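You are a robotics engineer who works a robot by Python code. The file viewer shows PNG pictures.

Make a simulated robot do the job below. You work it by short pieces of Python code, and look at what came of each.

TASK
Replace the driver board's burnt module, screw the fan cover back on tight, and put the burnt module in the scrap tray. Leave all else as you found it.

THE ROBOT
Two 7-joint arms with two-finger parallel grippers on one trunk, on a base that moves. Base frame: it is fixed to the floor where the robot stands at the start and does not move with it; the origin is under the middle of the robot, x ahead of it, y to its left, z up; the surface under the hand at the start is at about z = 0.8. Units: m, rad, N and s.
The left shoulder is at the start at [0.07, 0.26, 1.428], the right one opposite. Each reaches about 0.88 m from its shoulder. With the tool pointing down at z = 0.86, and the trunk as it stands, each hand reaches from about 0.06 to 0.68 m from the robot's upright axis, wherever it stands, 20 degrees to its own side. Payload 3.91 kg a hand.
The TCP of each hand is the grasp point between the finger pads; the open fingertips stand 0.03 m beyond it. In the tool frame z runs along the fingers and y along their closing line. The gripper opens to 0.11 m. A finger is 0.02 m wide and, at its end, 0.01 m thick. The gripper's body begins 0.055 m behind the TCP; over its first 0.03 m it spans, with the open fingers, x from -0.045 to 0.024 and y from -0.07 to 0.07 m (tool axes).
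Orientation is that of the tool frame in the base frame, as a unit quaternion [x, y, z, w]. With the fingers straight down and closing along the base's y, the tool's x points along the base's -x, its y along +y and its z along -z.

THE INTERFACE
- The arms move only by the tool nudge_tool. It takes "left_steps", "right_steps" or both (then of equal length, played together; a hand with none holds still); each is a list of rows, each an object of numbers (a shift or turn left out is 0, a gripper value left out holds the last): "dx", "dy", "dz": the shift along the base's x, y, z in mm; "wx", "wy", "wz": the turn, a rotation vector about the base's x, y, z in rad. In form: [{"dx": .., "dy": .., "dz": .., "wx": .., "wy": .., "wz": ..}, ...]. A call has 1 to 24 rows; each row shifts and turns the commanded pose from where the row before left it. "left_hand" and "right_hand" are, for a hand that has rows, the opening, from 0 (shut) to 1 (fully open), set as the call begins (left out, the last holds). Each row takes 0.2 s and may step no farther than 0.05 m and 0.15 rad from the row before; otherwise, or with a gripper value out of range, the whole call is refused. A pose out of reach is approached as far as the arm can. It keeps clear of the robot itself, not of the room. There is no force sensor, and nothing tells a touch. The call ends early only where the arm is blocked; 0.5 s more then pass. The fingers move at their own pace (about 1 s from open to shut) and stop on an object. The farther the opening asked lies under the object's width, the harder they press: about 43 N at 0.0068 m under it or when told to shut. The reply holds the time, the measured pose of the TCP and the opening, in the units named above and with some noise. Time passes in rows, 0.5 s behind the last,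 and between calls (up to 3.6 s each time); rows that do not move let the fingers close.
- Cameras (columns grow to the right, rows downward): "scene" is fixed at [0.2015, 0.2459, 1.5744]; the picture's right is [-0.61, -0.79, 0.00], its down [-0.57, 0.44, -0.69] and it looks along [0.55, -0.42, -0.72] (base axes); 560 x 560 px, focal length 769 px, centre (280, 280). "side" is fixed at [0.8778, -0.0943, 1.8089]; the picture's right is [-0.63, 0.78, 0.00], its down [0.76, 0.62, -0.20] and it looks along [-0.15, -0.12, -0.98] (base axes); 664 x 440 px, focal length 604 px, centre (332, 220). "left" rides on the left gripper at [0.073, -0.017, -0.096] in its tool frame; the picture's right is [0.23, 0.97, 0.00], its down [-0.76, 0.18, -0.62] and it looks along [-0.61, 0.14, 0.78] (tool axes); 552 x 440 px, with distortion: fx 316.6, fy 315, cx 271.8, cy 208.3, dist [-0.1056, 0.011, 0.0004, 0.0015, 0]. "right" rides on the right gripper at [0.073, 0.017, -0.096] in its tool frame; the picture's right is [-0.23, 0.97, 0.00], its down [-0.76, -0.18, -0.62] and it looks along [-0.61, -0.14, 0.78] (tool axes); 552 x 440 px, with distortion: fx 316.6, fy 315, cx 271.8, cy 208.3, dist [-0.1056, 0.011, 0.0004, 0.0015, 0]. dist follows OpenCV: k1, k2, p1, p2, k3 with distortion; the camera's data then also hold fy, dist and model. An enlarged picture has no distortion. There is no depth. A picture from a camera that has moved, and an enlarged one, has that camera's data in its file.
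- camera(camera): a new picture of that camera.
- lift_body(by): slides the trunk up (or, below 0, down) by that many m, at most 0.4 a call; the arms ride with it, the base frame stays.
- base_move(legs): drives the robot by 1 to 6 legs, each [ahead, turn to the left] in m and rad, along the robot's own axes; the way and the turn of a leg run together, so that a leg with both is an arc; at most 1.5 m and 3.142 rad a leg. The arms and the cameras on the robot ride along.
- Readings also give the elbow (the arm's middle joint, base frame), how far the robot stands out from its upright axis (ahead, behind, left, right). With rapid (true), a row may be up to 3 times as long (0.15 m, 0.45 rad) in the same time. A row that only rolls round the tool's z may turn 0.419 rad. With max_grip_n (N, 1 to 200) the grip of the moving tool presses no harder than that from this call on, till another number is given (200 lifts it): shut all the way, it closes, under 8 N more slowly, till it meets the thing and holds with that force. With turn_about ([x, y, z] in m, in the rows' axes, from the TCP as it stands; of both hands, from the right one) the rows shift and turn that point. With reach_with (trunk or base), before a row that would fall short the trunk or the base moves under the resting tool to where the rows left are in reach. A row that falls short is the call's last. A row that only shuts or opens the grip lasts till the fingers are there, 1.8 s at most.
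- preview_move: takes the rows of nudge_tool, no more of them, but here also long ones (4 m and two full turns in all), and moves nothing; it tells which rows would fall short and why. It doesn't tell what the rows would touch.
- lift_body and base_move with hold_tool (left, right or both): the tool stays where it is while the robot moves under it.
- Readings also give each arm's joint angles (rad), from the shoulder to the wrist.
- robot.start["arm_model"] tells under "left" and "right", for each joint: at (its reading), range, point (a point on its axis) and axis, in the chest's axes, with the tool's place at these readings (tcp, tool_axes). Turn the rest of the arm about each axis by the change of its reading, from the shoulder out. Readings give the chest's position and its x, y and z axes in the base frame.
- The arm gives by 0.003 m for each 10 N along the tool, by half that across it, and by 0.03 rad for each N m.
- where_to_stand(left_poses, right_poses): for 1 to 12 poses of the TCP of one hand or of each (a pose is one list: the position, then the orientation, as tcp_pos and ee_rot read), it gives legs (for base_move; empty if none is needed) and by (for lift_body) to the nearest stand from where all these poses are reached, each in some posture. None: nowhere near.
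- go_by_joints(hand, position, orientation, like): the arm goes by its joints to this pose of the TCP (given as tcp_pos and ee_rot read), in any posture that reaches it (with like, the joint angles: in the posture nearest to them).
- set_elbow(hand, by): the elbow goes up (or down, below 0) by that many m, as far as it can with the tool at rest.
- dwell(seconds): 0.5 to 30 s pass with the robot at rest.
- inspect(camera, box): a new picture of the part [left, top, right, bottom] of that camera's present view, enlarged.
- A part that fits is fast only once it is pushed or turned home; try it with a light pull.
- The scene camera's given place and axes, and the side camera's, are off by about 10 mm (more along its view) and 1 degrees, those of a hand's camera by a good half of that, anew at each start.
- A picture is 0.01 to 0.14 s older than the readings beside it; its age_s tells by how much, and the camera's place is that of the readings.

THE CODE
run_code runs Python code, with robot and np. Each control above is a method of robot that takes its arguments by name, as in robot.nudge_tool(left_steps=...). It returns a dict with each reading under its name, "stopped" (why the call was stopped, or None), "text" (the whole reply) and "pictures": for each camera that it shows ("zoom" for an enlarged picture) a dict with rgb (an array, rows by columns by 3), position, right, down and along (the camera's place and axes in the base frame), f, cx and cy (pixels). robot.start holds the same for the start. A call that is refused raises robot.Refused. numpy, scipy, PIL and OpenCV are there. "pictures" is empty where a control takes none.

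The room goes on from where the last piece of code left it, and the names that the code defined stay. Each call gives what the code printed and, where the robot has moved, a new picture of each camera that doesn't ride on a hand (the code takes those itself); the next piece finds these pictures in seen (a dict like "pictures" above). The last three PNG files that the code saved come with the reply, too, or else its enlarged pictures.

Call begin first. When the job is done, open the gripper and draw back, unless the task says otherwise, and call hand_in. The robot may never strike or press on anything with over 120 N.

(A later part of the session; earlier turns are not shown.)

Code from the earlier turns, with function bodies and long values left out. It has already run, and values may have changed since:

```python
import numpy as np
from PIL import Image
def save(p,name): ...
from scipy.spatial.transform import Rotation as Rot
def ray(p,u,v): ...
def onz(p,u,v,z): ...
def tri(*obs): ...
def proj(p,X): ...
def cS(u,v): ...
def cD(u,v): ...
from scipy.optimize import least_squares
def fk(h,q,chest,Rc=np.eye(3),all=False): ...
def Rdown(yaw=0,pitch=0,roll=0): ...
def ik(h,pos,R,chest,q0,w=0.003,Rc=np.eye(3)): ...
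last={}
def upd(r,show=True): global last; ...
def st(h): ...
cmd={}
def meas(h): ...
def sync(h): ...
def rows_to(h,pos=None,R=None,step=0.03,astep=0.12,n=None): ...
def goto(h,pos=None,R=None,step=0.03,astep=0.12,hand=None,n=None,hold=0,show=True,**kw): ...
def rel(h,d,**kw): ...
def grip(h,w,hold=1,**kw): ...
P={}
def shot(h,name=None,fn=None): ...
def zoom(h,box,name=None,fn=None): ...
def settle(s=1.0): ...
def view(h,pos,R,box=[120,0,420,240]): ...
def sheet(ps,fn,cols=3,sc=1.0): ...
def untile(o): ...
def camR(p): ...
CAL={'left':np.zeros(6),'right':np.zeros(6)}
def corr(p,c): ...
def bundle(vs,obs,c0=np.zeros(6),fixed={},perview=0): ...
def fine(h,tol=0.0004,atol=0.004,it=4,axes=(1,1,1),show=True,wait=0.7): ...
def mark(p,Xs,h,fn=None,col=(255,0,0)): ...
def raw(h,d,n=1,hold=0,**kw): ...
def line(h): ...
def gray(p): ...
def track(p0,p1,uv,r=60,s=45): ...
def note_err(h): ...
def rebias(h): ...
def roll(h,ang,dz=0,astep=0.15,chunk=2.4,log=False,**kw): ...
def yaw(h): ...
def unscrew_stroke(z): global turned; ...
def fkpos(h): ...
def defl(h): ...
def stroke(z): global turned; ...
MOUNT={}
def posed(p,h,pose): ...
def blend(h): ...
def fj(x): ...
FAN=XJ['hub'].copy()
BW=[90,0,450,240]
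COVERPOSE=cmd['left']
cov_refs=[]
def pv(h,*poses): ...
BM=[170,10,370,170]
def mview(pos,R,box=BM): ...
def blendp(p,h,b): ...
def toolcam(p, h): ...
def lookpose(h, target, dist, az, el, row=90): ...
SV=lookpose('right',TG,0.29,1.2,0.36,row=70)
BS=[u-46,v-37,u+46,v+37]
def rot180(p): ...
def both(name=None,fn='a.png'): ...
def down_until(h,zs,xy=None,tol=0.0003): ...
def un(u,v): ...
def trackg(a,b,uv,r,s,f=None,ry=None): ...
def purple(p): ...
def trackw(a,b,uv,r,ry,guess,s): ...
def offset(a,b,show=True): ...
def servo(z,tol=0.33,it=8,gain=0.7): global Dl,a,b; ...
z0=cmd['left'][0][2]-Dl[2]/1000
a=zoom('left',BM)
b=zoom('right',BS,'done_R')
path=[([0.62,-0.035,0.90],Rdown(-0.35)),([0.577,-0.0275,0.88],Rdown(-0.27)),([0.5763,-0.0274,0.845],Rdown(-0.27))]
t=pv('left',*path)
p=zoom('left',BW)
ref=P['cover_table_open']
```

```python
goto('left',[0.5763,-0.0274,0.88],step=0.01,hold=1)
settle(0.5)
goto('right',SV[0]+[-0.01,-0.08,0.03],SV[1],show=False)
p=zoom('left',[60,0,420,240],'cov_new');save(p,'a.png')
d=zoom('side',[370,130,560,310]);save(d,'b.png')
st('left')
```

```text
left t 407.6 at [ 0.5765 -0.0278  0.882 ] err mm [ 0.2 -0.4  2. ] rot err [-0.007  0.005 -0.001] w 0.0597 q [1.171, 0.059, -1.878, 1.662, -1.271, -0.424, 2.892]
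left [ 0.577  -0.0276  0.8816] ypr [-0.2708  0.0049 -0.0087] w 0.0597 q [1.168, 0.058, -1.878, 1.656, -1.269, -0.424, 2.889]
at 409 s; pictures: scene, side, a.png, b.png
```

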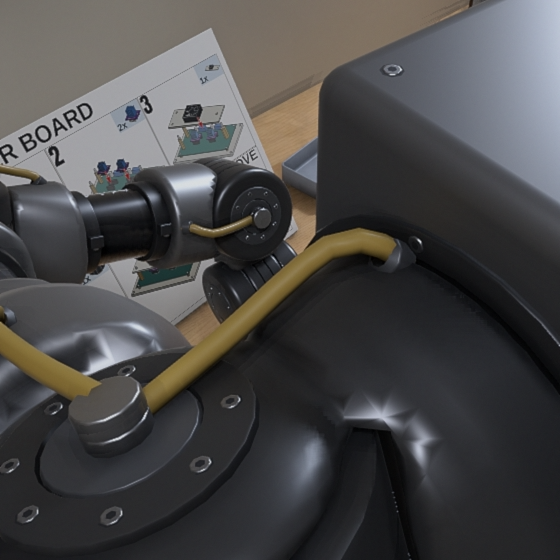

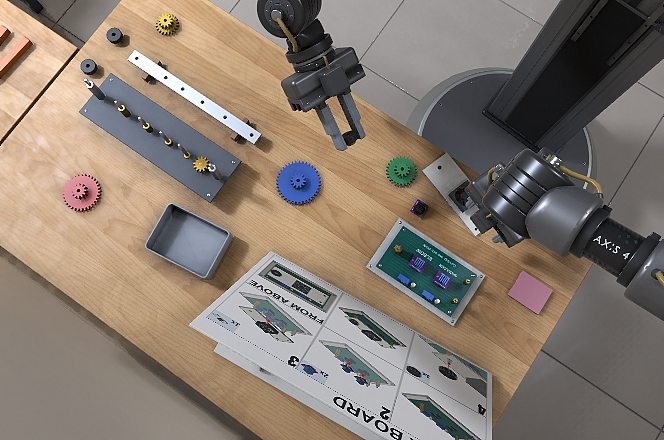

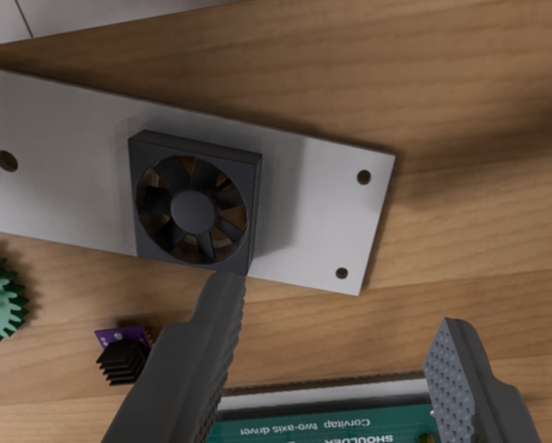

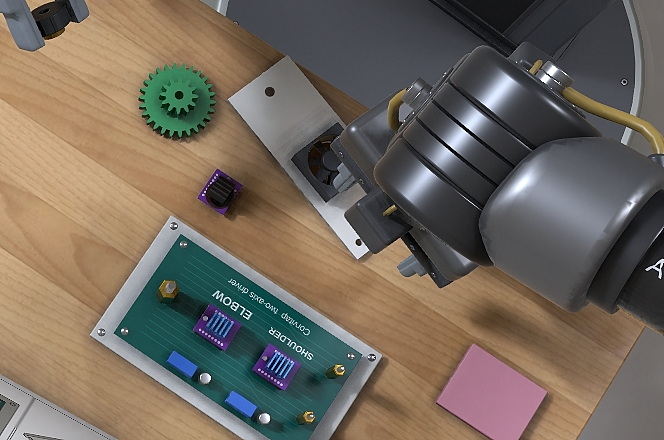

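```python
q=corr(posed(p,'left',meas('left')),CAL['left'])
zc=0.8445-0.0402;zh=0.8584-0.0402
hub=onz(q,193,211,zh);hS=onz(q,7,160,zc);hN=onz(q,364,177,zc);hF=onz(q,342,273,zc);cN=onz(q,396,156,zc);cF=onz(q,359,295,zc)
print(hub,hS,hN,hF,cN,cF);d=(hN+hF)/2-hS;cy=np.arctan2(-d[0],d[1]);print(cy,np.arctan2((cF-cN)[1],(cF-cN)[0]),np.linalg.norm(d))
path=[([hub[0],hub[1],0.875],Rdown(cy)),([hub[0],hub[1],0.856],Rdown(cy)),([hub[0],hub[1],0.839],Rdown(cy))]
t=pv('left',*path);print(t)
print(ik('left',*map(np.array,path[0]),np.array(last['chest position']),np.array(last['left_joint angles']),w=0.001))
print(ik('left',*map(np.array,path[2]),np.array(last['chest position']),np.array(last['left_joint angles']),w=0.001))
```

```text
[ 0.5521 -0.0779  0.8182] [ 0.5356 -0.145   0.8043] [ 0.5474 -0.0181  0.8043] [ 0.5848 -0.0273  0.8043] [ 0.5409 -0.0069  0.8043] [ 0.5954 -0.0205  0.8043]
-0.24448893119810056 -0.2441700327224753 0.12600597550256892
every row is in reach
(array([ 1.1292, -0.0751, -1.8823,  1.5799, -1.2989, -0.4425,  2.9899]), np.float64(1.0596602959843553e-06), np.float64(0.1671599245883959))
(array([ 1.0701, -0.0804, -1.9221,  1.4743, -1.2155, -0.4673,  2.8855]), np.float64(1.4827005931671341e-06), np.float64(0.2505954555588785))
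at 409 s; pictures: scene, side
```

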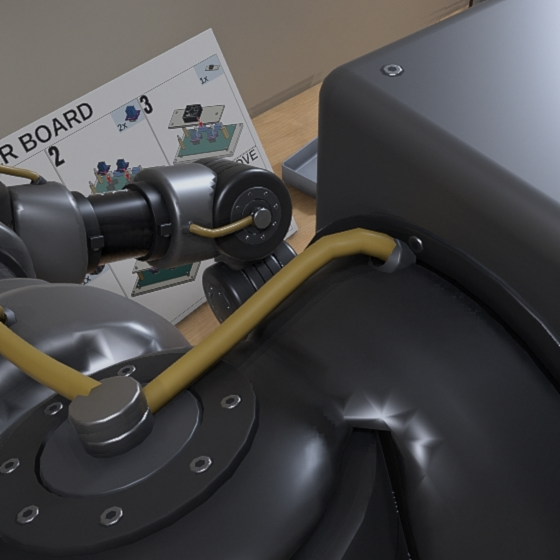

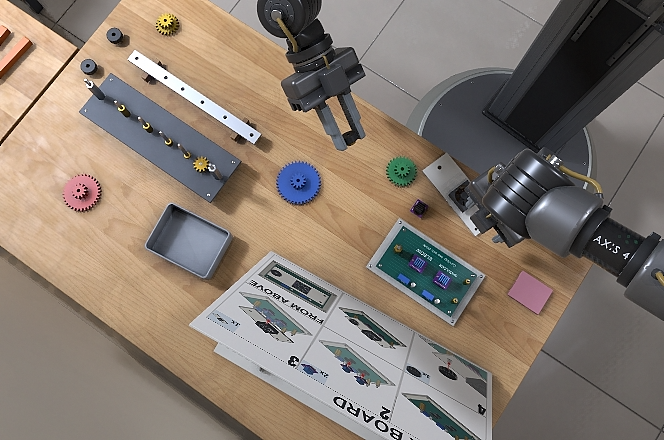

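```python
goto('left',[hub[0],hub[1],0.87],Rdown(cy),step=0.02,hold=1)
goto('left',[hub[0],hub[1],0.856],step=0.01,hold=2)
p=zoom('left',BW);sheet([P['fan_above'],p],'a.png',cols=2)
```

```text
left t 410.5 at [ 0.5511 -0.0801  0.8695] err mm [-1.  -2.2 -0.5] rot err [-0.003  0.006 -0.002] w 0.0597 q [1.115, -0.079, -1.878, 1.559, -1.293, -0.447, 2.962]
left t 411.5 at [ 0.5513 -0.078   0.8554] err mm [-0.8 -0.1 -0.6] rot err [-0.003  0.004 -0.002] w 0.0597 q [1.103, -0.08, -1.909, 1.524, -1.246, -0.447, 2.927]
at 412 s; pictures: scene, side, a.png
```

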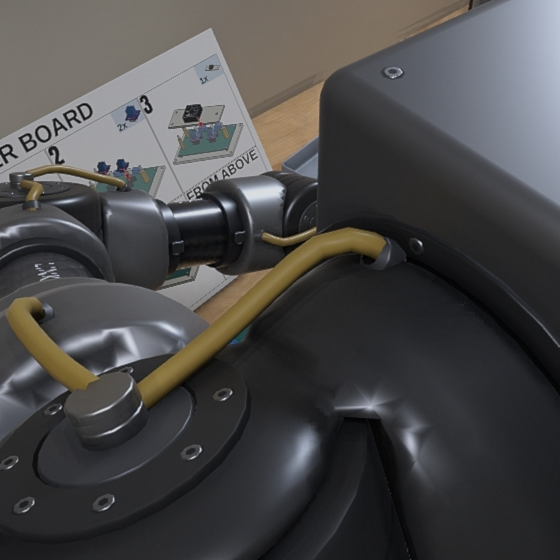

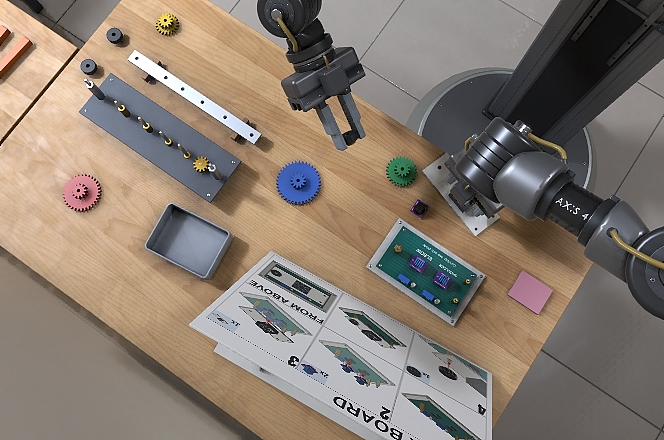

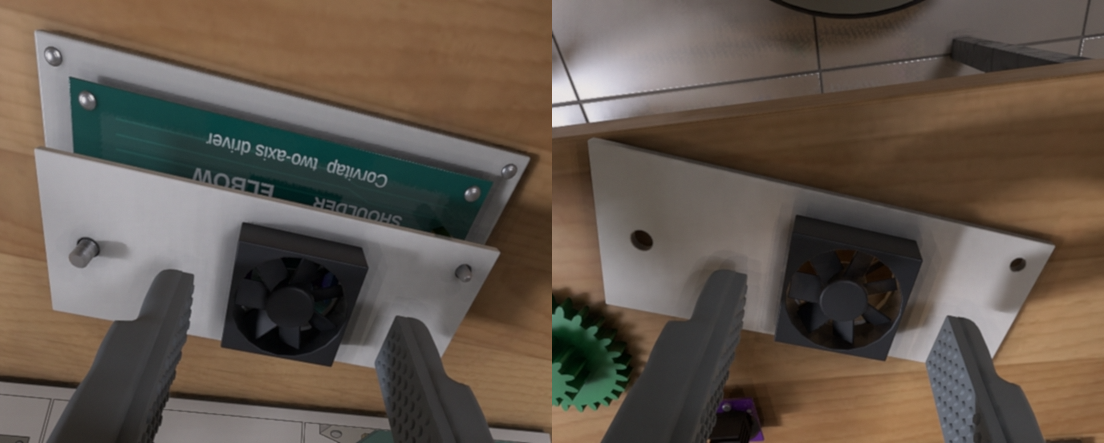

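```python
goto('left',[hub[0],hub[1],0.839],step=0.005,hold=2)
ref=P['cover_table'];TC=toolcam(ref,'left');uH=[(70,268),(479,293)];zH=0.879-0.8445
def inhand(p):
    A=[];B=[]
    for uv in uH:
        t,m=trackg(ref,p,uv,14,25);A.append(onz(TC,*uv,zH));B.append(onz(TC,*(np.array(uv)+t),zH))
    A=np.array(A);B=np.array(B);da=A[1]-A[0];db=B[1]-B[0]
    ang=np.arctan2(db[1],db[0])-np.arctan2(da[1],da[0]);c,s_=np.cos(ang),np.sin(ang)
    t=B.mean(0)-np.array([[c,-s_,0],[s_,c,0],[0,0,1]])@A.mean(0)
    print('cover in tool: shift mm',(t*1000).round(2),'turn',round(ang,4),'scale',round(np.linalg.norm(db)/np.linalg.norm(da),4));return t,ang
for k in range(3):
    t,ang=inhand(zoom('left',BW))
    if np.abs(t).max()<0.0006 and abs(ang)<0.006: break
    goto('left',cmd['left'][0]+cmd['left'][1]@t,cmd['left'][1]@Rot.from_euler('z',ang).as_matrix(),hold=2)
grip('left',0.0,hold=2,max_grip_n=30)
a=zoom('left',BW);inhand(a)
rel('left',[0,0,0.012],n=3,hold=1);b=zoom('left',BW);inhand(b)
sheet([ref,a,b],'a.png')
```

```text
left t 412.8 at [ 0.553  -0.0768  0.839 ] err mm [0.9 1.1 0. ] rot err [-0.003  0.006 -0.002] w 0.0597 q [1.075, -0.084, -1.925, 1.471, -1.21, -0.456, 2.876]
cover in tool: shift mm [1.75 0.31 0.  ] turn 0.0033 scale 1.0052
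left t 413.5 at [ 0.5514 -0.0766  0.8389] err mm [ 0.9  0.6 -0.1] rot err [-0.003  0.004  0.001] w 0.0597 q [1.073, -0.08, -1.925, 1.478, -1.211, -0.459, 2.88]
cover in tool: shift mm [-0.2  -0.27 -0.  ] turn 0.0029 scale 1.0049
left t 415.1 at [ 0.5512 -0.0766  0.8387] err mm [ 0.7  0.6 -0.3] rot err [-0.003  0.006  0.001] w 0.0392 q [1.073, -0.08, -1.923, 1.478, -1.211, -0.459, 2.88]
cover in tool: shift mm [-0.86  0.45  0.  ] turn 0.0073 scale 1.0069
left t 416.1 at [ 0.5504 -0.0768  0.8498] err mm [-0.1  0.4 -1.2] rot err [-0.003  0.006  0.001] w 0.0392 q [1.091, -0.079, -1.906, 1.513, -1.244, -0.456, 2.913]
cover in tool: shift mm [-0.92  0.44 -0.  ] turn 0.0072 scale 1.0081
at 416 s; pictures: scene, side, a.png
```

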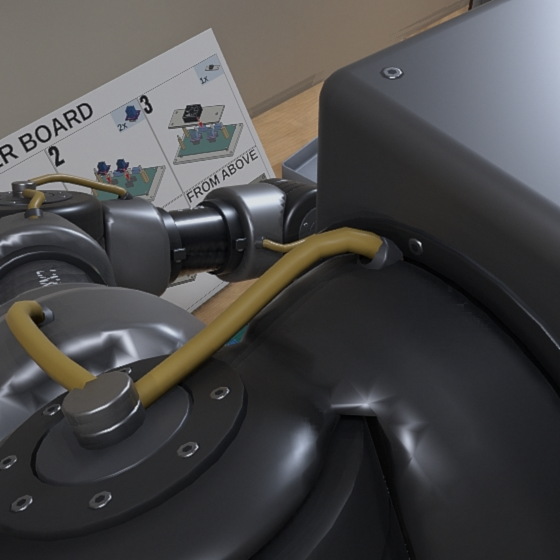

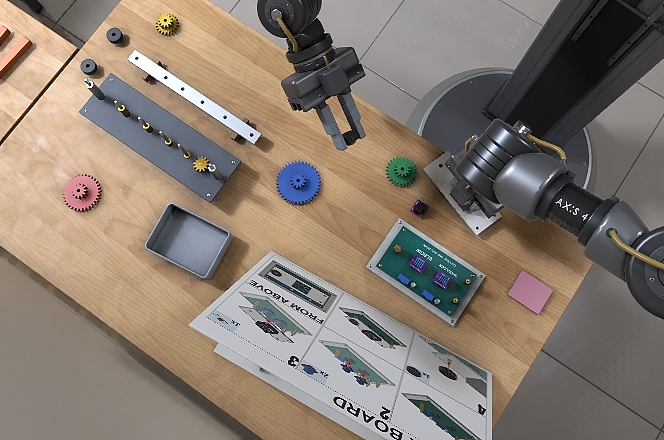

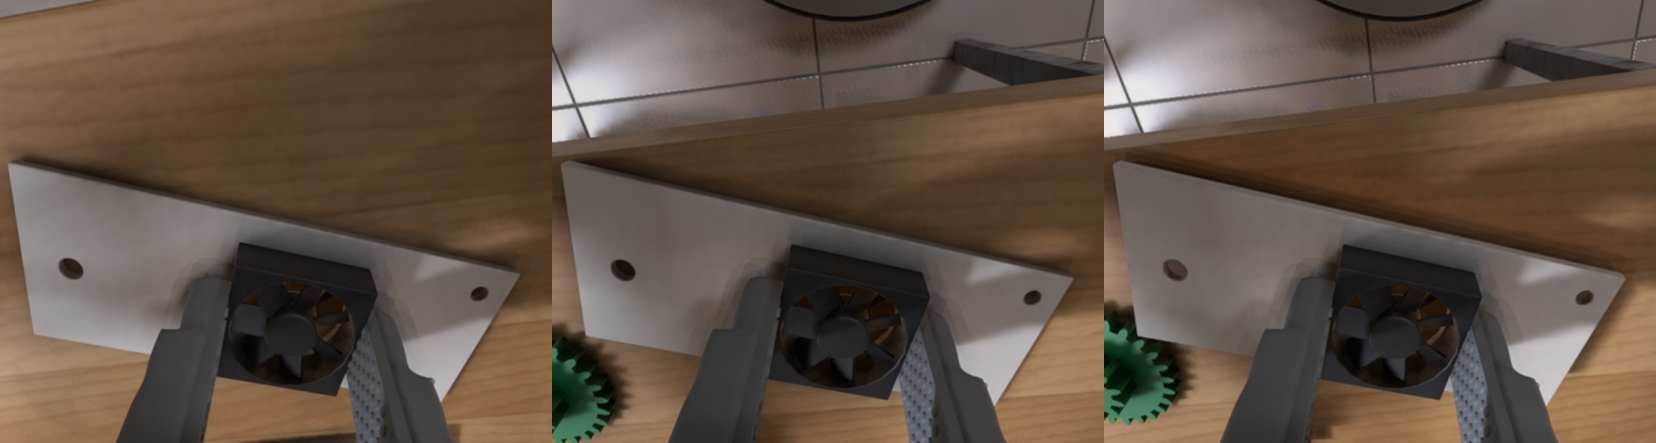

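```python
path=[([0.56,-0.07,0.875],Rdown(-0.33)),([0.60,-0.055,0.905],Rdown(-0.33)),([0.66,-0.045,0.912],Rdown(-0.15)),(COVERPOSE[0]+[0,0,0.03],COVERPOSE[1])]
t=pv('left',*path);print(t);assert 'every row' in t
for x in path: goto('left',*x,step=0.02,hold=1)
STUD=np.array([0.7007,-0.1102,0.853])
SV2=lookpose('right',STUD,0.25,1.45,0.42,row=75);print(SV2[0]+0.03*SV2[1][:,2],SV2[0]+SV2[1]@MOUNT['right'][0])
t=pv('right',SV2);print(t);assert 'every row' in t
goto('right',*SV2,step=0.02);settle(1)
p=shot('right');u,v=proj(corr(p,CAL['right']),STUD);BS2=[u-55,v-44,u+55,v+44]
a=zoom('left',BW);b=zoom('right',BS2)
sheet([cov_refs[5]['rgb'],a['rgb'],rot180(b)],'a.png')
```

```text
every row is in reach
left t 416.8 at [ 0.5619 -0.0705  0.8752] err mm [ 1.9 -0.5  0.2] rot err [-0.003  0.007  0.005] w 0.0392 q [1.143, -0.056, -1.883, 1.581, -1.285, -0.424, 2.878]
left t 417.7 at [ 0.5999 -0.056   0.9066] err mm [-0.1 -1.   1.6] rot err [-0.003  0.009  0.005] w 0.0392 q [1.23, -0.01, -1.85, 1.581, -1.295, -0.339, 2.831]
left t 419.0 at [ 0.6617 -0.0454  0.9126] err mm [ 1.7 -0.4  0.6] rot err [-0.006  0.002  0.002] w 0.0392 q [1.255, 0.01, -1.801, 1.396, -1.279, -0.267, 2.798]
left t 419.9 at [ 0.6949 -0.0414  0.9087] err mm [ 0.1  0.8 -0.3] rot err [-0.004  0.002  0.002] w 0.0392 q [1.243, -0.005, -1.765, 1.229, -1.276, -0.241, 2.876]
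[ 0.6905 -0.193   0.932 ] [ 0.6732 -0.3368  0.9549]
every row is in reach
right t 421.6 at [ 0.6838 -0.2167  0.9504] err mm [-4.  -0.8 -0.8] rot err [ 0.003  0.    -0.009] w 0.0252 q [1.148, 0.813, -1.838, 1.721, -0.323, 0.173, 0.681]
at 423 s; pictures: scene, side, a.png
```

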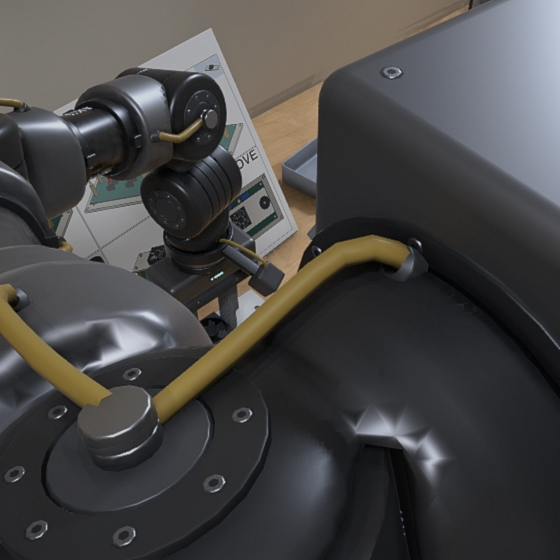

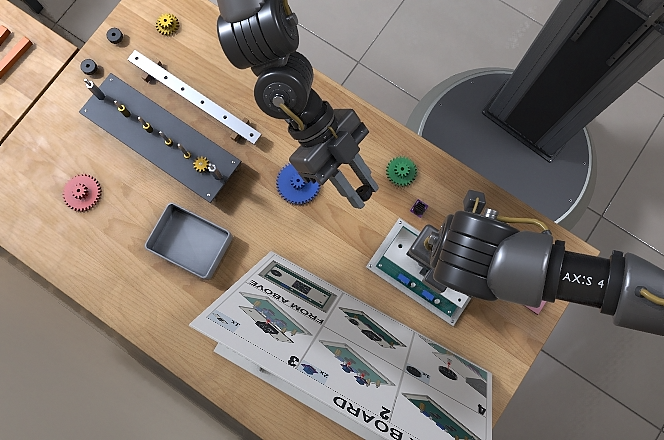

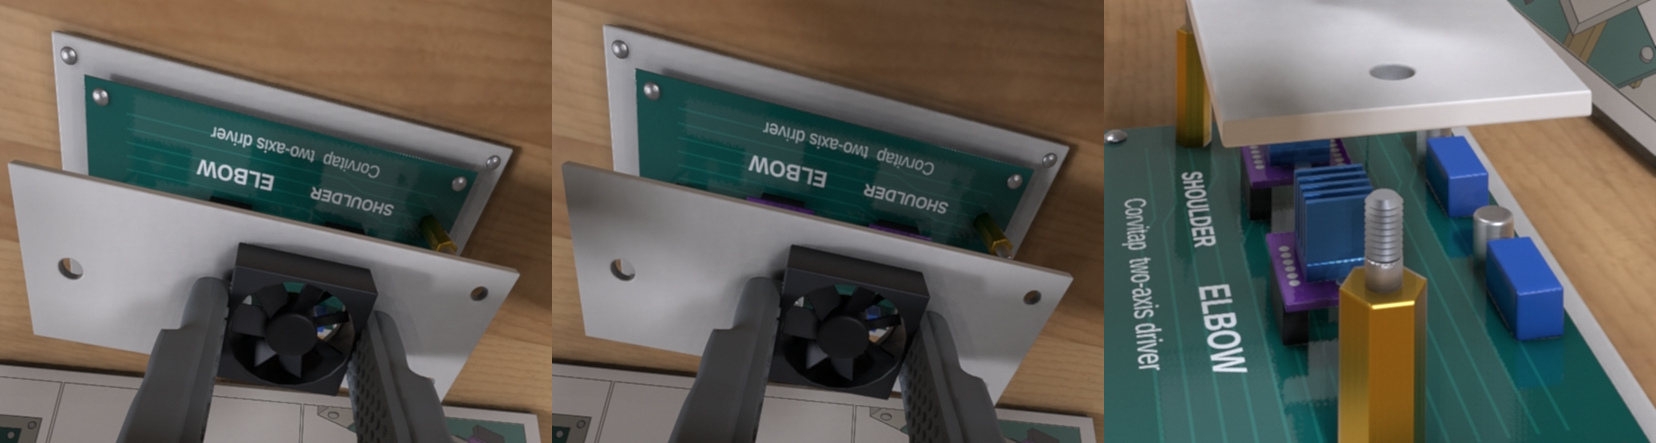

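```python
cr=cov_refs[2];zT=0.879+0.010
CF=[((44,57),0.8067),((79,102),0.8147),((478,199),0.8147),((514,175),0.8067),((231,188),0.8137),((358,218),0.8137),((250,152),0.8137)]
CX=[onz(TC,*uv,zT-z) for uv,z in CF];Rc_=COVERPOSE[1]
def covoff(p,show=True):
    tr=[trackg(cr,p,uv,(11 if i<4 else 24),32,ry=(11 if i<4 else 13)) for i,(uv,z) in enumerate(CF)]
    def f(x):
        Rz=Rot.from_euler('z',x[3]/1000).as_matrix()
        return np.concatenate([proj(TC,Rz.T@(X_-x[:3]/1000))-np.array(uv)-t for X_,(uv,z),(t,m) in zip(CX,CF,tr)])
    s=least_squares(f,np.zeros(4),loss='soft_l1',f_scale=0.5);Rz=Rot.from_euler('z',s.x[3]/1000).as_matrix()
    out=[]
    for uv in uH:
        t,m=trackg(P['cover_table'],p,uv,14,25);A=onz(TC,*uv,zH);B=onz(TC,*(np.array(uv)+t),zH)
        out.append(Rc_@(Rz@B+s.x[:3]/1000-A)*1000+[0,0,10])
    if show: print('stud hole',out[0].round(2),'pin hole',out[1].round(2),'res',np.abs(s.fun).max().round(1))
    return np.array(out)
for x in [P['cover_seated']]+cov_refs[:5]: covoff(x)
print('now');o=covoff(a)
goto('left',cmd['left'][0]+[-o[:,0].mean()/1000,-o[:,1].mean()/1000,-0.013],n=4,hold=2)
a=zoom('left',BW);b=zoom('right',BS2);o=covoff(a)
sheet([a['rgb'],rot180(b)],'a.png',cols=2,sc=1.4)
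```

```text
stud hole [-0.42  0.48  1.28] pin hole [-0.32  0.24  1.28] res 38.2
stud hole [-0.46  0.45  3.05] pin hole [-0.27  0.52  3.05] res 37.3
stud hole [0.01 0.58 5.78] pin hole [0.2  0.47 5.78] res 0.4
stud hole [ 0.12 -0.22 10.  ] pin hole [ 0.09  0.06 10.  ] res 0.0
stud hole [-0.21  0.56 13.96] pin hole [-0.19  0.77 13.96] res 0.1
stud hole [ 0.38  0.   21.47] pin hole [ 0.06  0.62 21.47] res 0.2
now
stud hole [ 1.93 -0.47 29.13] pin hole [ 1.67  1.12 29.13] res 0.6
left t 423.8 at [ 0.6942 -0.0427  0.8949] err mm [ 1.2 -0.2 -1.1] rot err [-0.004  0.002  0.002] w 0.0392 q [1.236, -0.017, -1.799, 1.204, -1.239, -0.23, 2.868]
stud hole [ 0.46 -2.02 16.76] pin hole [ 0.3  -0.64 16.76] res 0.6
at 424 s; pictures: scene, side, a.png
```

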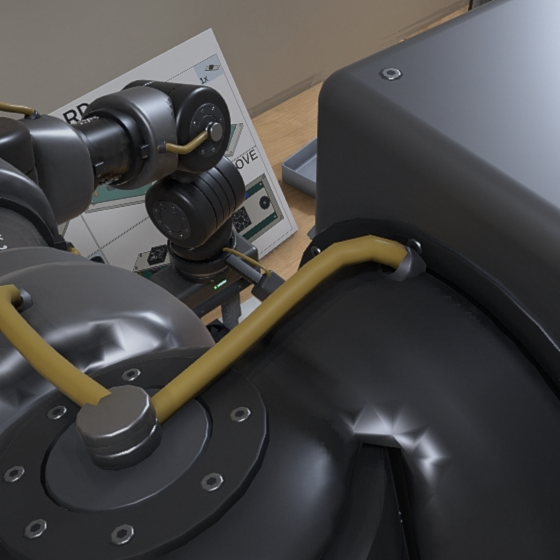

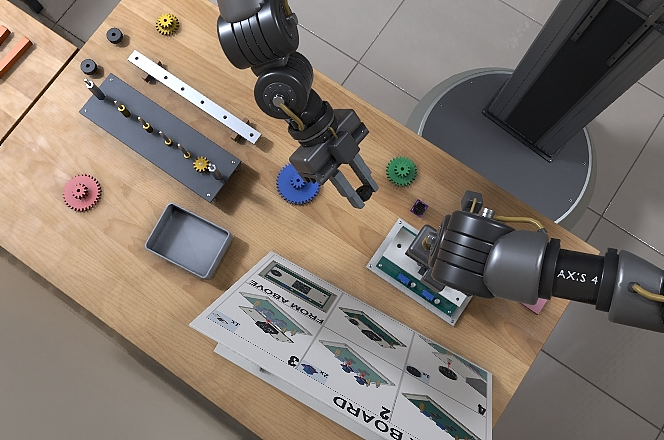

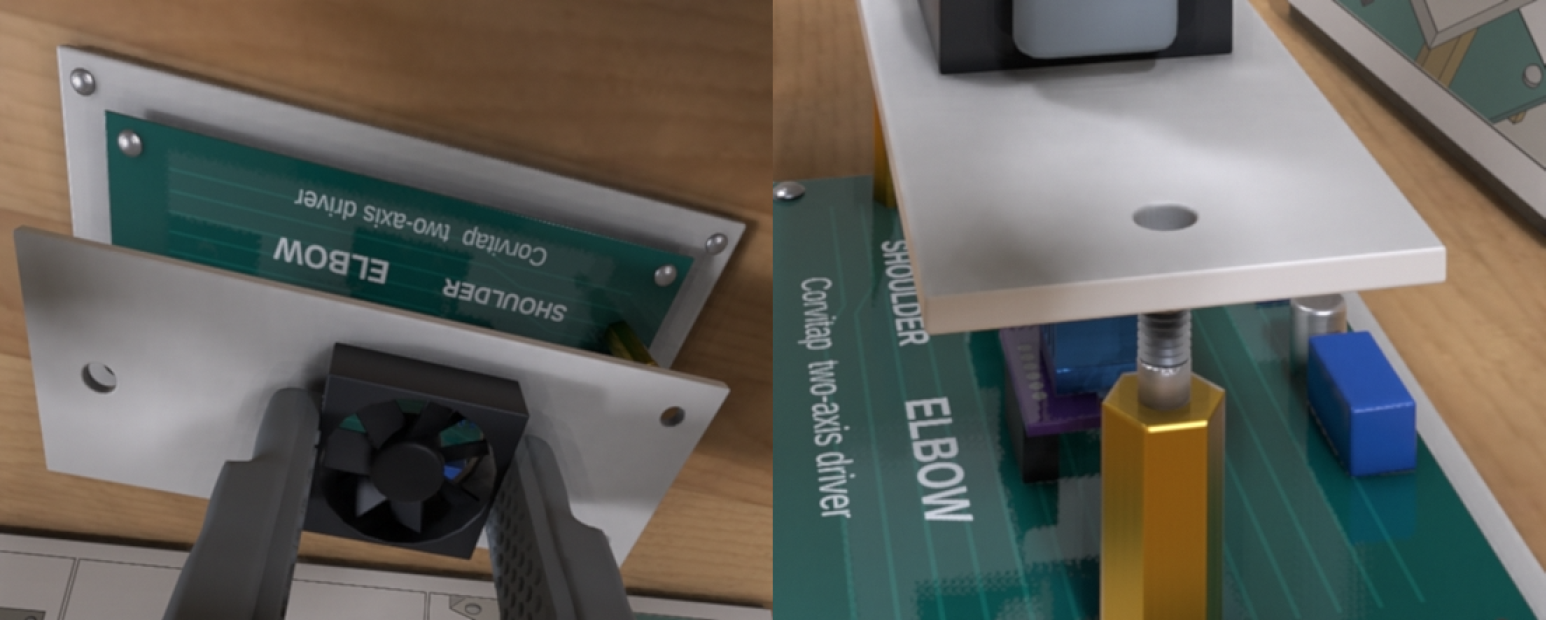

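```python
rel('left',[0,0.0013,-0.002],hold=2,show=False);a=zoom('left',BW);o=covoff(a)
for k in range(4):
    e=o.mean(0)[:2]-[0.35,0.2]
    if np.abs(e).max()<0.45: break
    rel('left',[-0.7*e[0]/1000,-0.7*e[1]/1000,0],hold=2,show=False);a=zoom('left',BW);o=covoff(a)
ims=[]
for k in range(3):
    rel('left',[0,0,-0.002],hold=1);a=zoom('left',BW);b=zoom('right',BS2);o=covoff(a);ims+=[(a['rgb'],rot180(b))]
sheet([i[0] for i in ims]+[i[1] for i in ims],'a.png')
```

```text
stud hole [-0.25 -0.07 15.14] pin hole [-0.04  1.02 15.14] res 0.6
stud hole [-0.1  -0.15 14.74] pin hole [ 0.15  0.94 14.74] res 0.6
left t 425.8 at [ 0.6945 -0.0423  0.8925] err mm [ 1.2 -0.9  0.5] rot err [-0.004  0.002 -0.   ] w 0.0392 q [1.23, -0.016, -1.803, 1.199, -1.234, -0.232, 2.861]
stud hole [-0.53 -1.15 13.33] pin hole [-0.35 -0.04 13.33] res 0.6
left t 426.3 at [ 0.6947 -0.0416  0.89  ] err mm [ 1.4 -0.2  0. ] rot err [-0.004  0.002 -0.   ] w 0.0392 q [1.229, -0.017, -1.803, 1.192, -1.23, -0.23, 2.855]
stud hole [ 0.02 -0.85 12.24] pin hole [ 0.24  0.28 12.24] res 0.6
left t 426.9 at [ 0.6937 -0.041   0.8881] err mm [0.4 0.4 0.1] rot err [-0.004  0.002  0.002] w 0.0392 q [1.223, -0.017, -1.805, 1.19, -1.227, -0.234, 2.854]
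stud hole [-0.42 -0.7   9.91] pin hole [-0.35  0.41  9.91] res 0.7
at 427 s; pictures: scene, side, a.png
```

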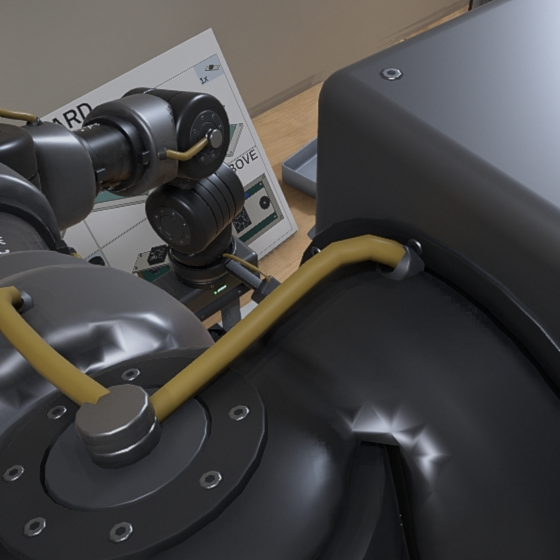

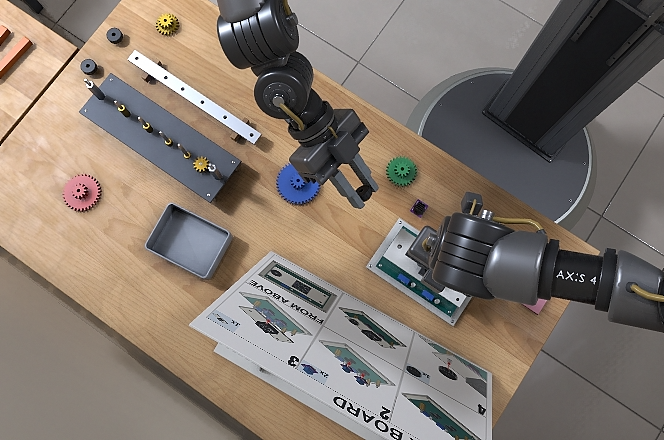

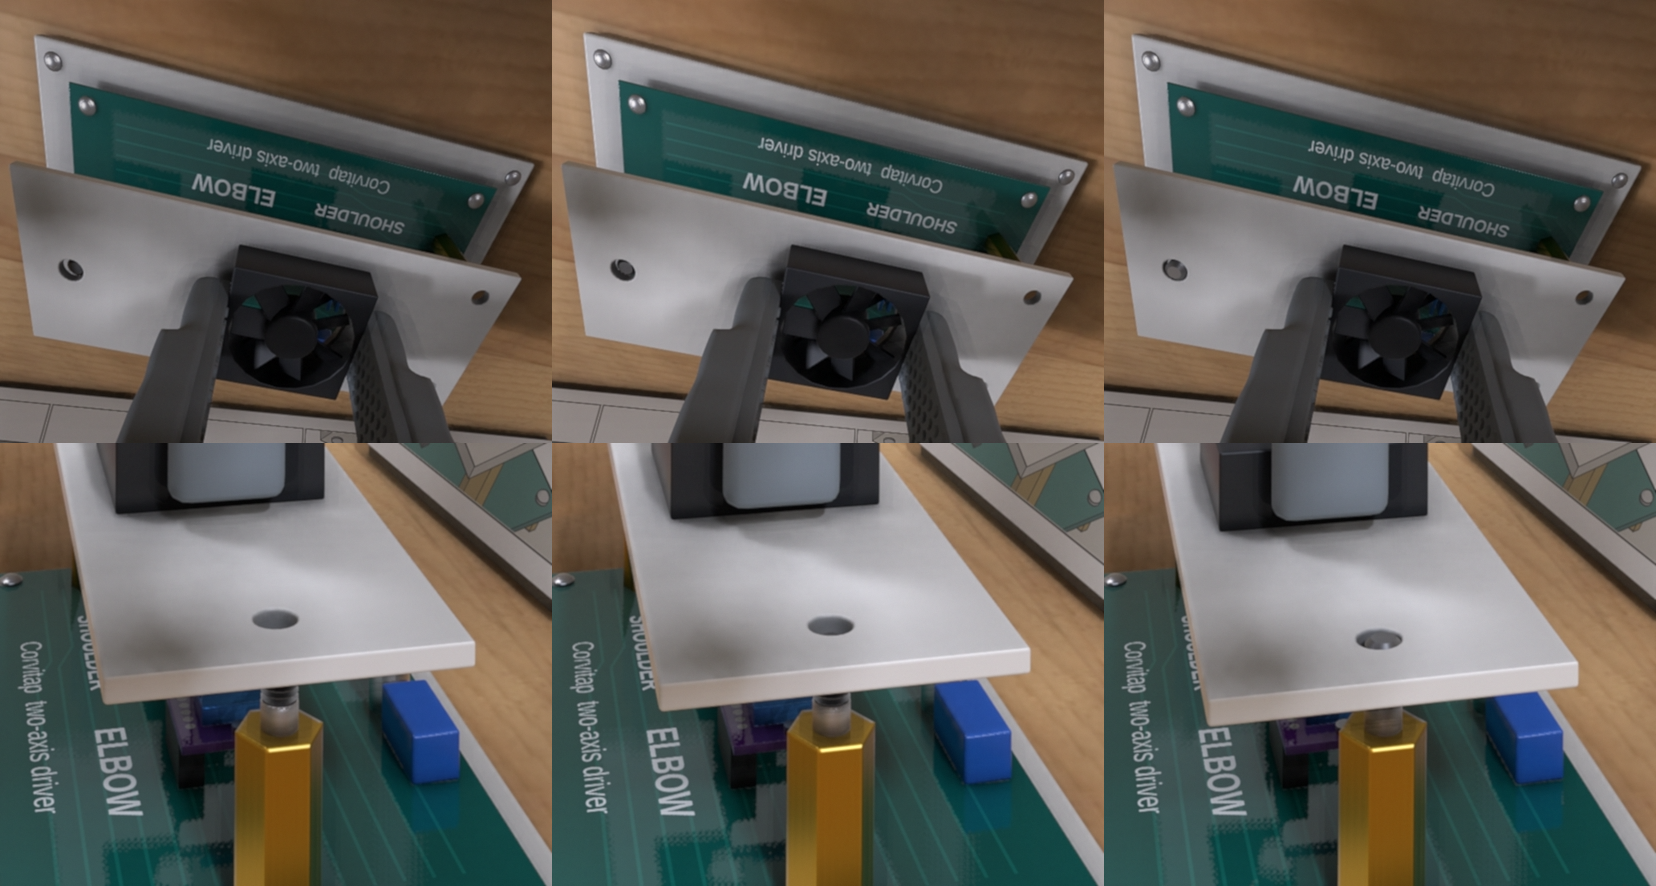

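```python
rel('left',[0.0007,0.0003,0],hold=1,show=False)
ims=[];prev=None
for k in range(7):
    rel('left',[0,0,-0.0018],hold=1);a=zoom('left',BW);b=zoom('right',BS2);o=covoff(a);ims+=[(a['rgb'],rot180(b))]
    if prev is not None and abs(meas('left')[0][2]-prev)<0.0003: print('stopped');break
    prev=meas('left')[0][2]
ims=ims[-3:]
sheet([i[0] for i in ims]+[i[1] for i in ims],'a.png')
```

```text
left t 428.0 at [ 0.6946 -0.0421  0.8864] err mm [ 0.6 -1.   0.2] rot err [-0.004  0.004 -0.   ] w 0.0392 q [1.222, -0.021, -1.808, 1.175, -1.223, -0.23, 2.841]
stud hole [ 0.7  -0.3   7.97] pin hole [1.15 0.65 7.97] res 0.8
left t 428.5 at [ 0.6952 -0.0413  0.884 ] err mm [ 1.2 -0.2 -0.4] rot err [-0.004  0.004  0.002] w 0.0392 q [1.216, -0.021, -1.81, 1.168, -1.218, -0.23, 2.836]
stud hole [ 0.43 -0.06  6.4 ] pin hole [1.03 0.69 6.4 ] res 0.6
left t 429.1 at [ 0.6955 -0.0421  0.8818] err mm [ 1.5 -1.  -0.8] rot err [-0.008  0.006  0.002] w 0.0392 q [1.213, -0.021, -1.81, 1.162, -1.213, -0.23, 2.831]
stud hole [0.36 0.06 4.46] pin hole [0.94 0.81 4.46] res 0.9
left t 429.7 at [ 0.6939 -0.0414  0.8807] err mm [-0.1 -0.3 -0.1] rot err [-0.006  0.004  0.002] w 0.0392 q [1.211, -0.023, -1.812, 1.161, -1.211, -0.234, 2.831]
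stud hole [0.39 0.06 2.59] pin hole [1.03 0.82 2.59] res 0.9
left t 430.1 at [ 0.6941 -0.0413  0.8783] err mm [ 0.1 -0.2 -0.7] rot err [-0.006  0.006  0.002] w 0.0392 q [1.208, -0.024, -1.813, 1.152, -1.208, -0.232, 2.824]
stud hole [0.25 0.26 0.73] pin hole [1.13 0.27 0.73] res 37.4
left t 430.6 at [ 0.6941 -0.0414  0.8783] err mm [ 0.1 -0.3  1.1] rot err [-0.006  0.006  0.002] w 0.0392 q [1.208, -0.026, -1.813, 1.147, -1.208, -0.23, 2.82]
stud hole [0.27 0.06 0.14] pin hole [1.24 0.11 0.14] res 37.6
stopped
at 431 s; pictures: scene, side, a.png
```

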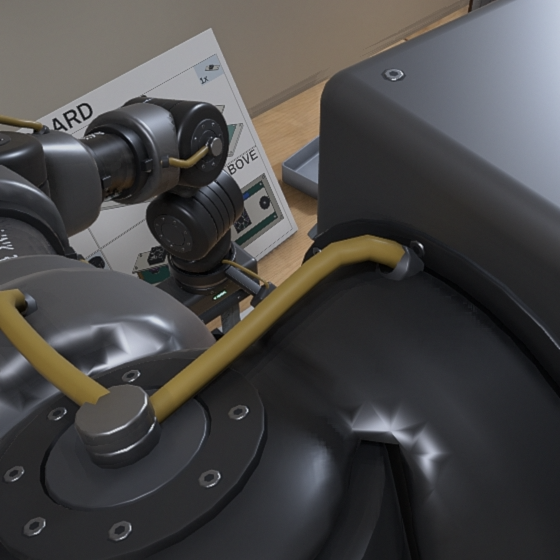

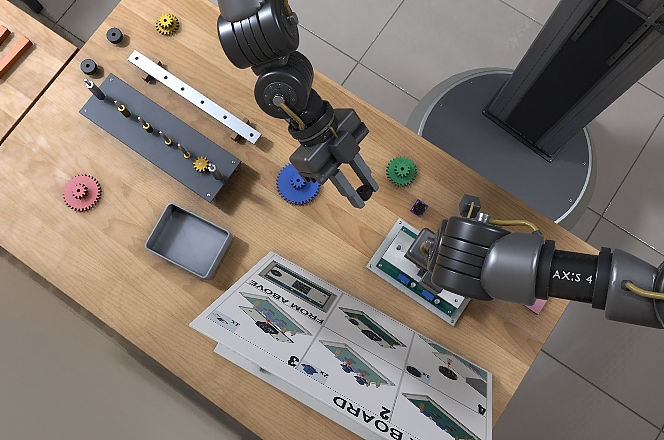

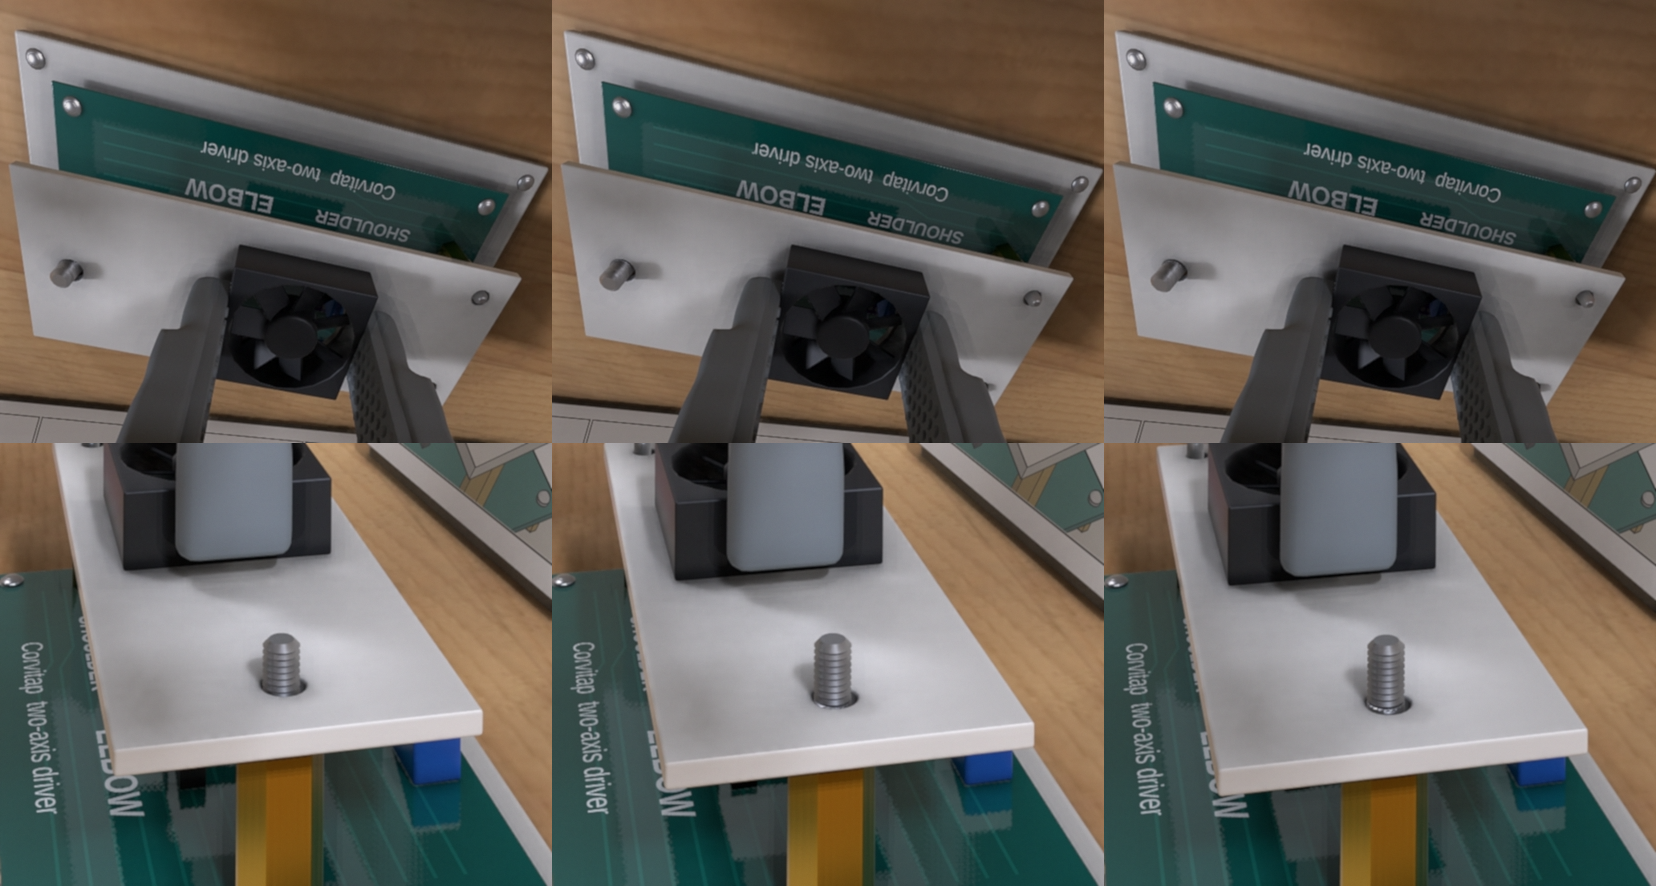

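```python
rel('left',[-0.0003,0,-0.0008],hold=1);b0=zoom('right',BS2)
grip('left',0.06,hold=1)
goto('left',[FAN[0],FAN[1],0.895],step=0.008,hold=2)
a=zoom('left',BW);b=zoom('right',BS2)
for uv in[(87,100),(472,193),(85,252),(463,272),(40,152),(290,300)]: print(uv,trackg(P['fan_above'],a,uv,14,15))
sheet([P['fan_above']['rgb'],a['rgb'],rot180(b0),rot180(b)],'a.png',cols=2)
```

```text
left t 431.1 at [ 0.694  -0.0413  0.8783] err mm [ 0.3 -0.2  1.9] rot err [-0.006  0.004  0.002] w 0.0392 q [1.208, -0.024, -1.813, 1.154, -1.208, -0.234, 2.824]
left t 432.1 at [ 0.6943 -0.0414  0.8761] err mm [ 0.6 -0.3 -0.3] rot err [-0.006  0.004  0.002] w 0.06 q [1.203, -0.024, -1.815, 1.15, -1.204, -0.236, 2.822]
left t 433.2 at [ 0.6959 -0.0417  0.8934] err mm [ 1.1  0.5 -1.6] rot err [-0.006  0.004  0.002] w 0.06 q [1.229, -0.019, -1.791, 1.187, -1.241, -0.234, 2.85]
(87, 100) (array([ 3.6249, -0.6869]), 0.99)
(472, 193) (array([6.5004, 0.858 ]), 0.97)
(85, 252) (array([3.4223, 0.9125]), 0.92)
(463, 272) (array([7.0296, 2.8761]), 0.96)
(40, 152) (array([4.1911, 0.8142]), 0.84)
(290, 300) (array([5.7855, 2.8091]), 0.97)
at 433 s; pictures: scene, side, a.png
```

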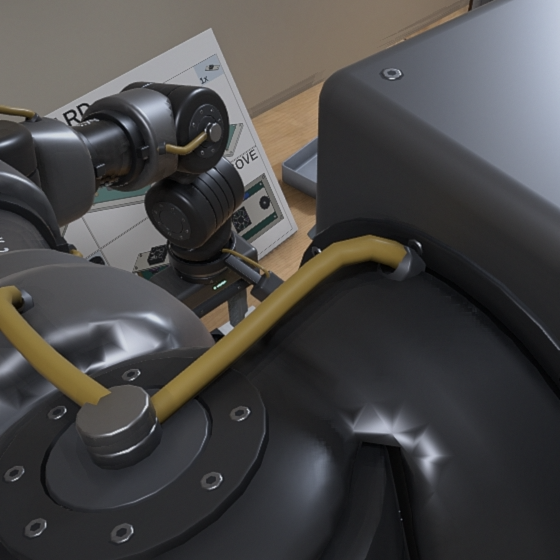

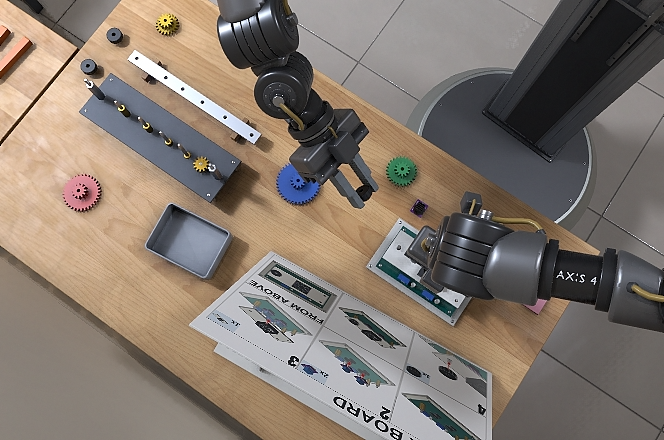

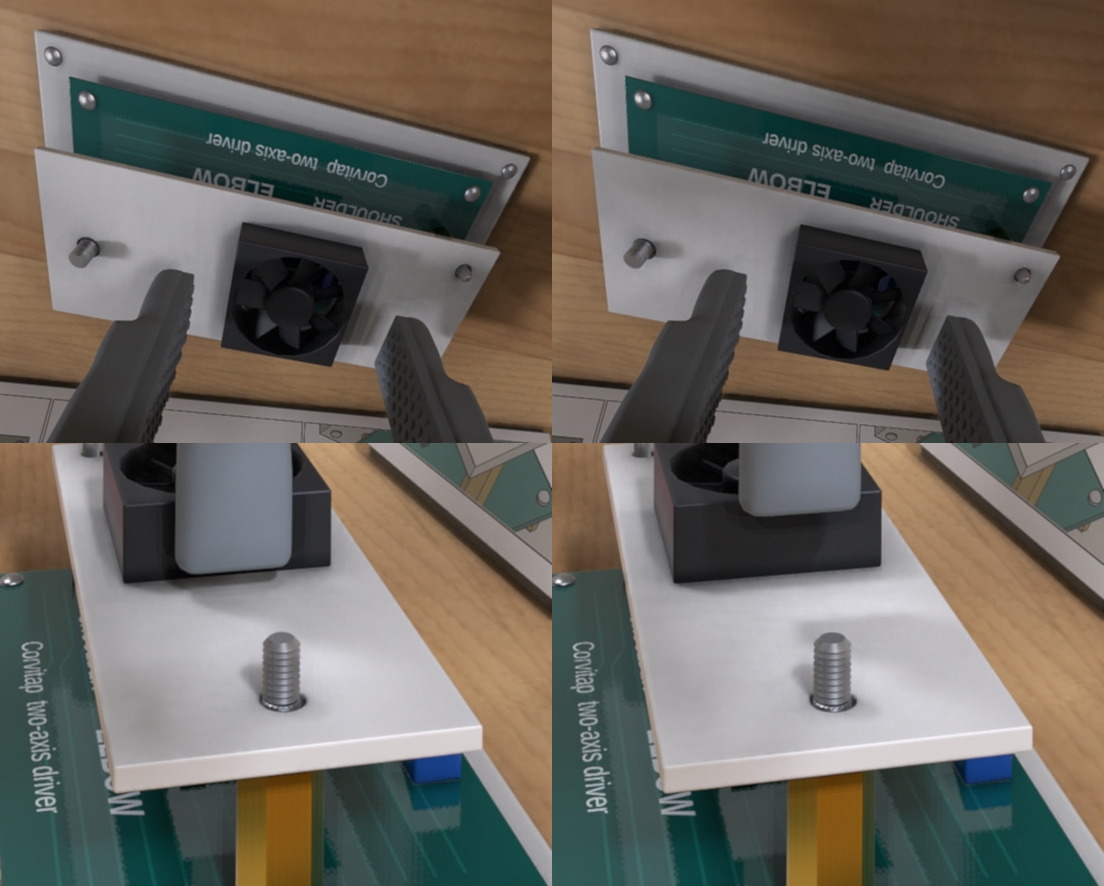

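```python
SL=lookpose('left',STUD,0.32,-0.9,0.26,row=70);print(SL[0]+0.03*SL[1][:,2],SL[0]+SL[1]@MOUNT['left'][0],SL[1][:,2])
print(ik('left',*SL,np.array(last['chest position']),np.array(last['left_joint angles']),w=0.001))
path=[([0.68,-0.02,0.95],Rdown(-0.5)),([0.62,0.04,0.97],Rdown(-0.9,-0.4)),SL]
t=pv('left',*path);print(t);assert 'every row' in t
for x in path: goto('left',*x)
settle(1)
p=shot('left',fn='a.png');u,v=proj(corr(p,CAL['left']),STUD+[0,0,0.005]);BS3=[u-46,v-37,u+46,v+37];print(u,v)
Image.fromarray(rot180(zoom('left',BS3,'stud_side'))).save('b.png')
```

```text
[0.5995 0.0172 0.9377] [0.5085 0.132  0.9353] [ 0.5394 -0.6799 -0.4968]
(array([ 0.5608,  0.8241, -1.629 ,  2.144 ,  0.2938, -0.5347,  0.4451]), np.float64(2.9649178309868542e-05), np.float64(0.3692518804736893))
every row is in reach
left t 434.6 at [ 0.6815 -0.0191  0.9489] err mm [ 1.5  0.9 -1.1] rot err [-0.001  0.004  0.003] w 0.06 q [1.365, 0.068, -1.833, 1.468, -1.276, -0.171, 2.468]
left t 436.1 at [0.6204 0.0423 0.97  ] err mm [0.4 2.3 0. ] rot err [0.002 0.004 0.003] w 0.06 q [1.319, 0.48, -1.868, 2.1, -0.946, -0.627, 2.084]
left t 437.7 at [0.5838 0.0378 0.9528] err mm [0.4 0.2 0.2] rot err [ 0.007  0.011 -0.   ] w 0.06 q [0.648, 0.813, -1.731, 2.14, 0.326, -0.548, 0.487]
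276.2437244062384 86.72013739605913
at 439 s; pictures: scene, side, a.png, b.png
```

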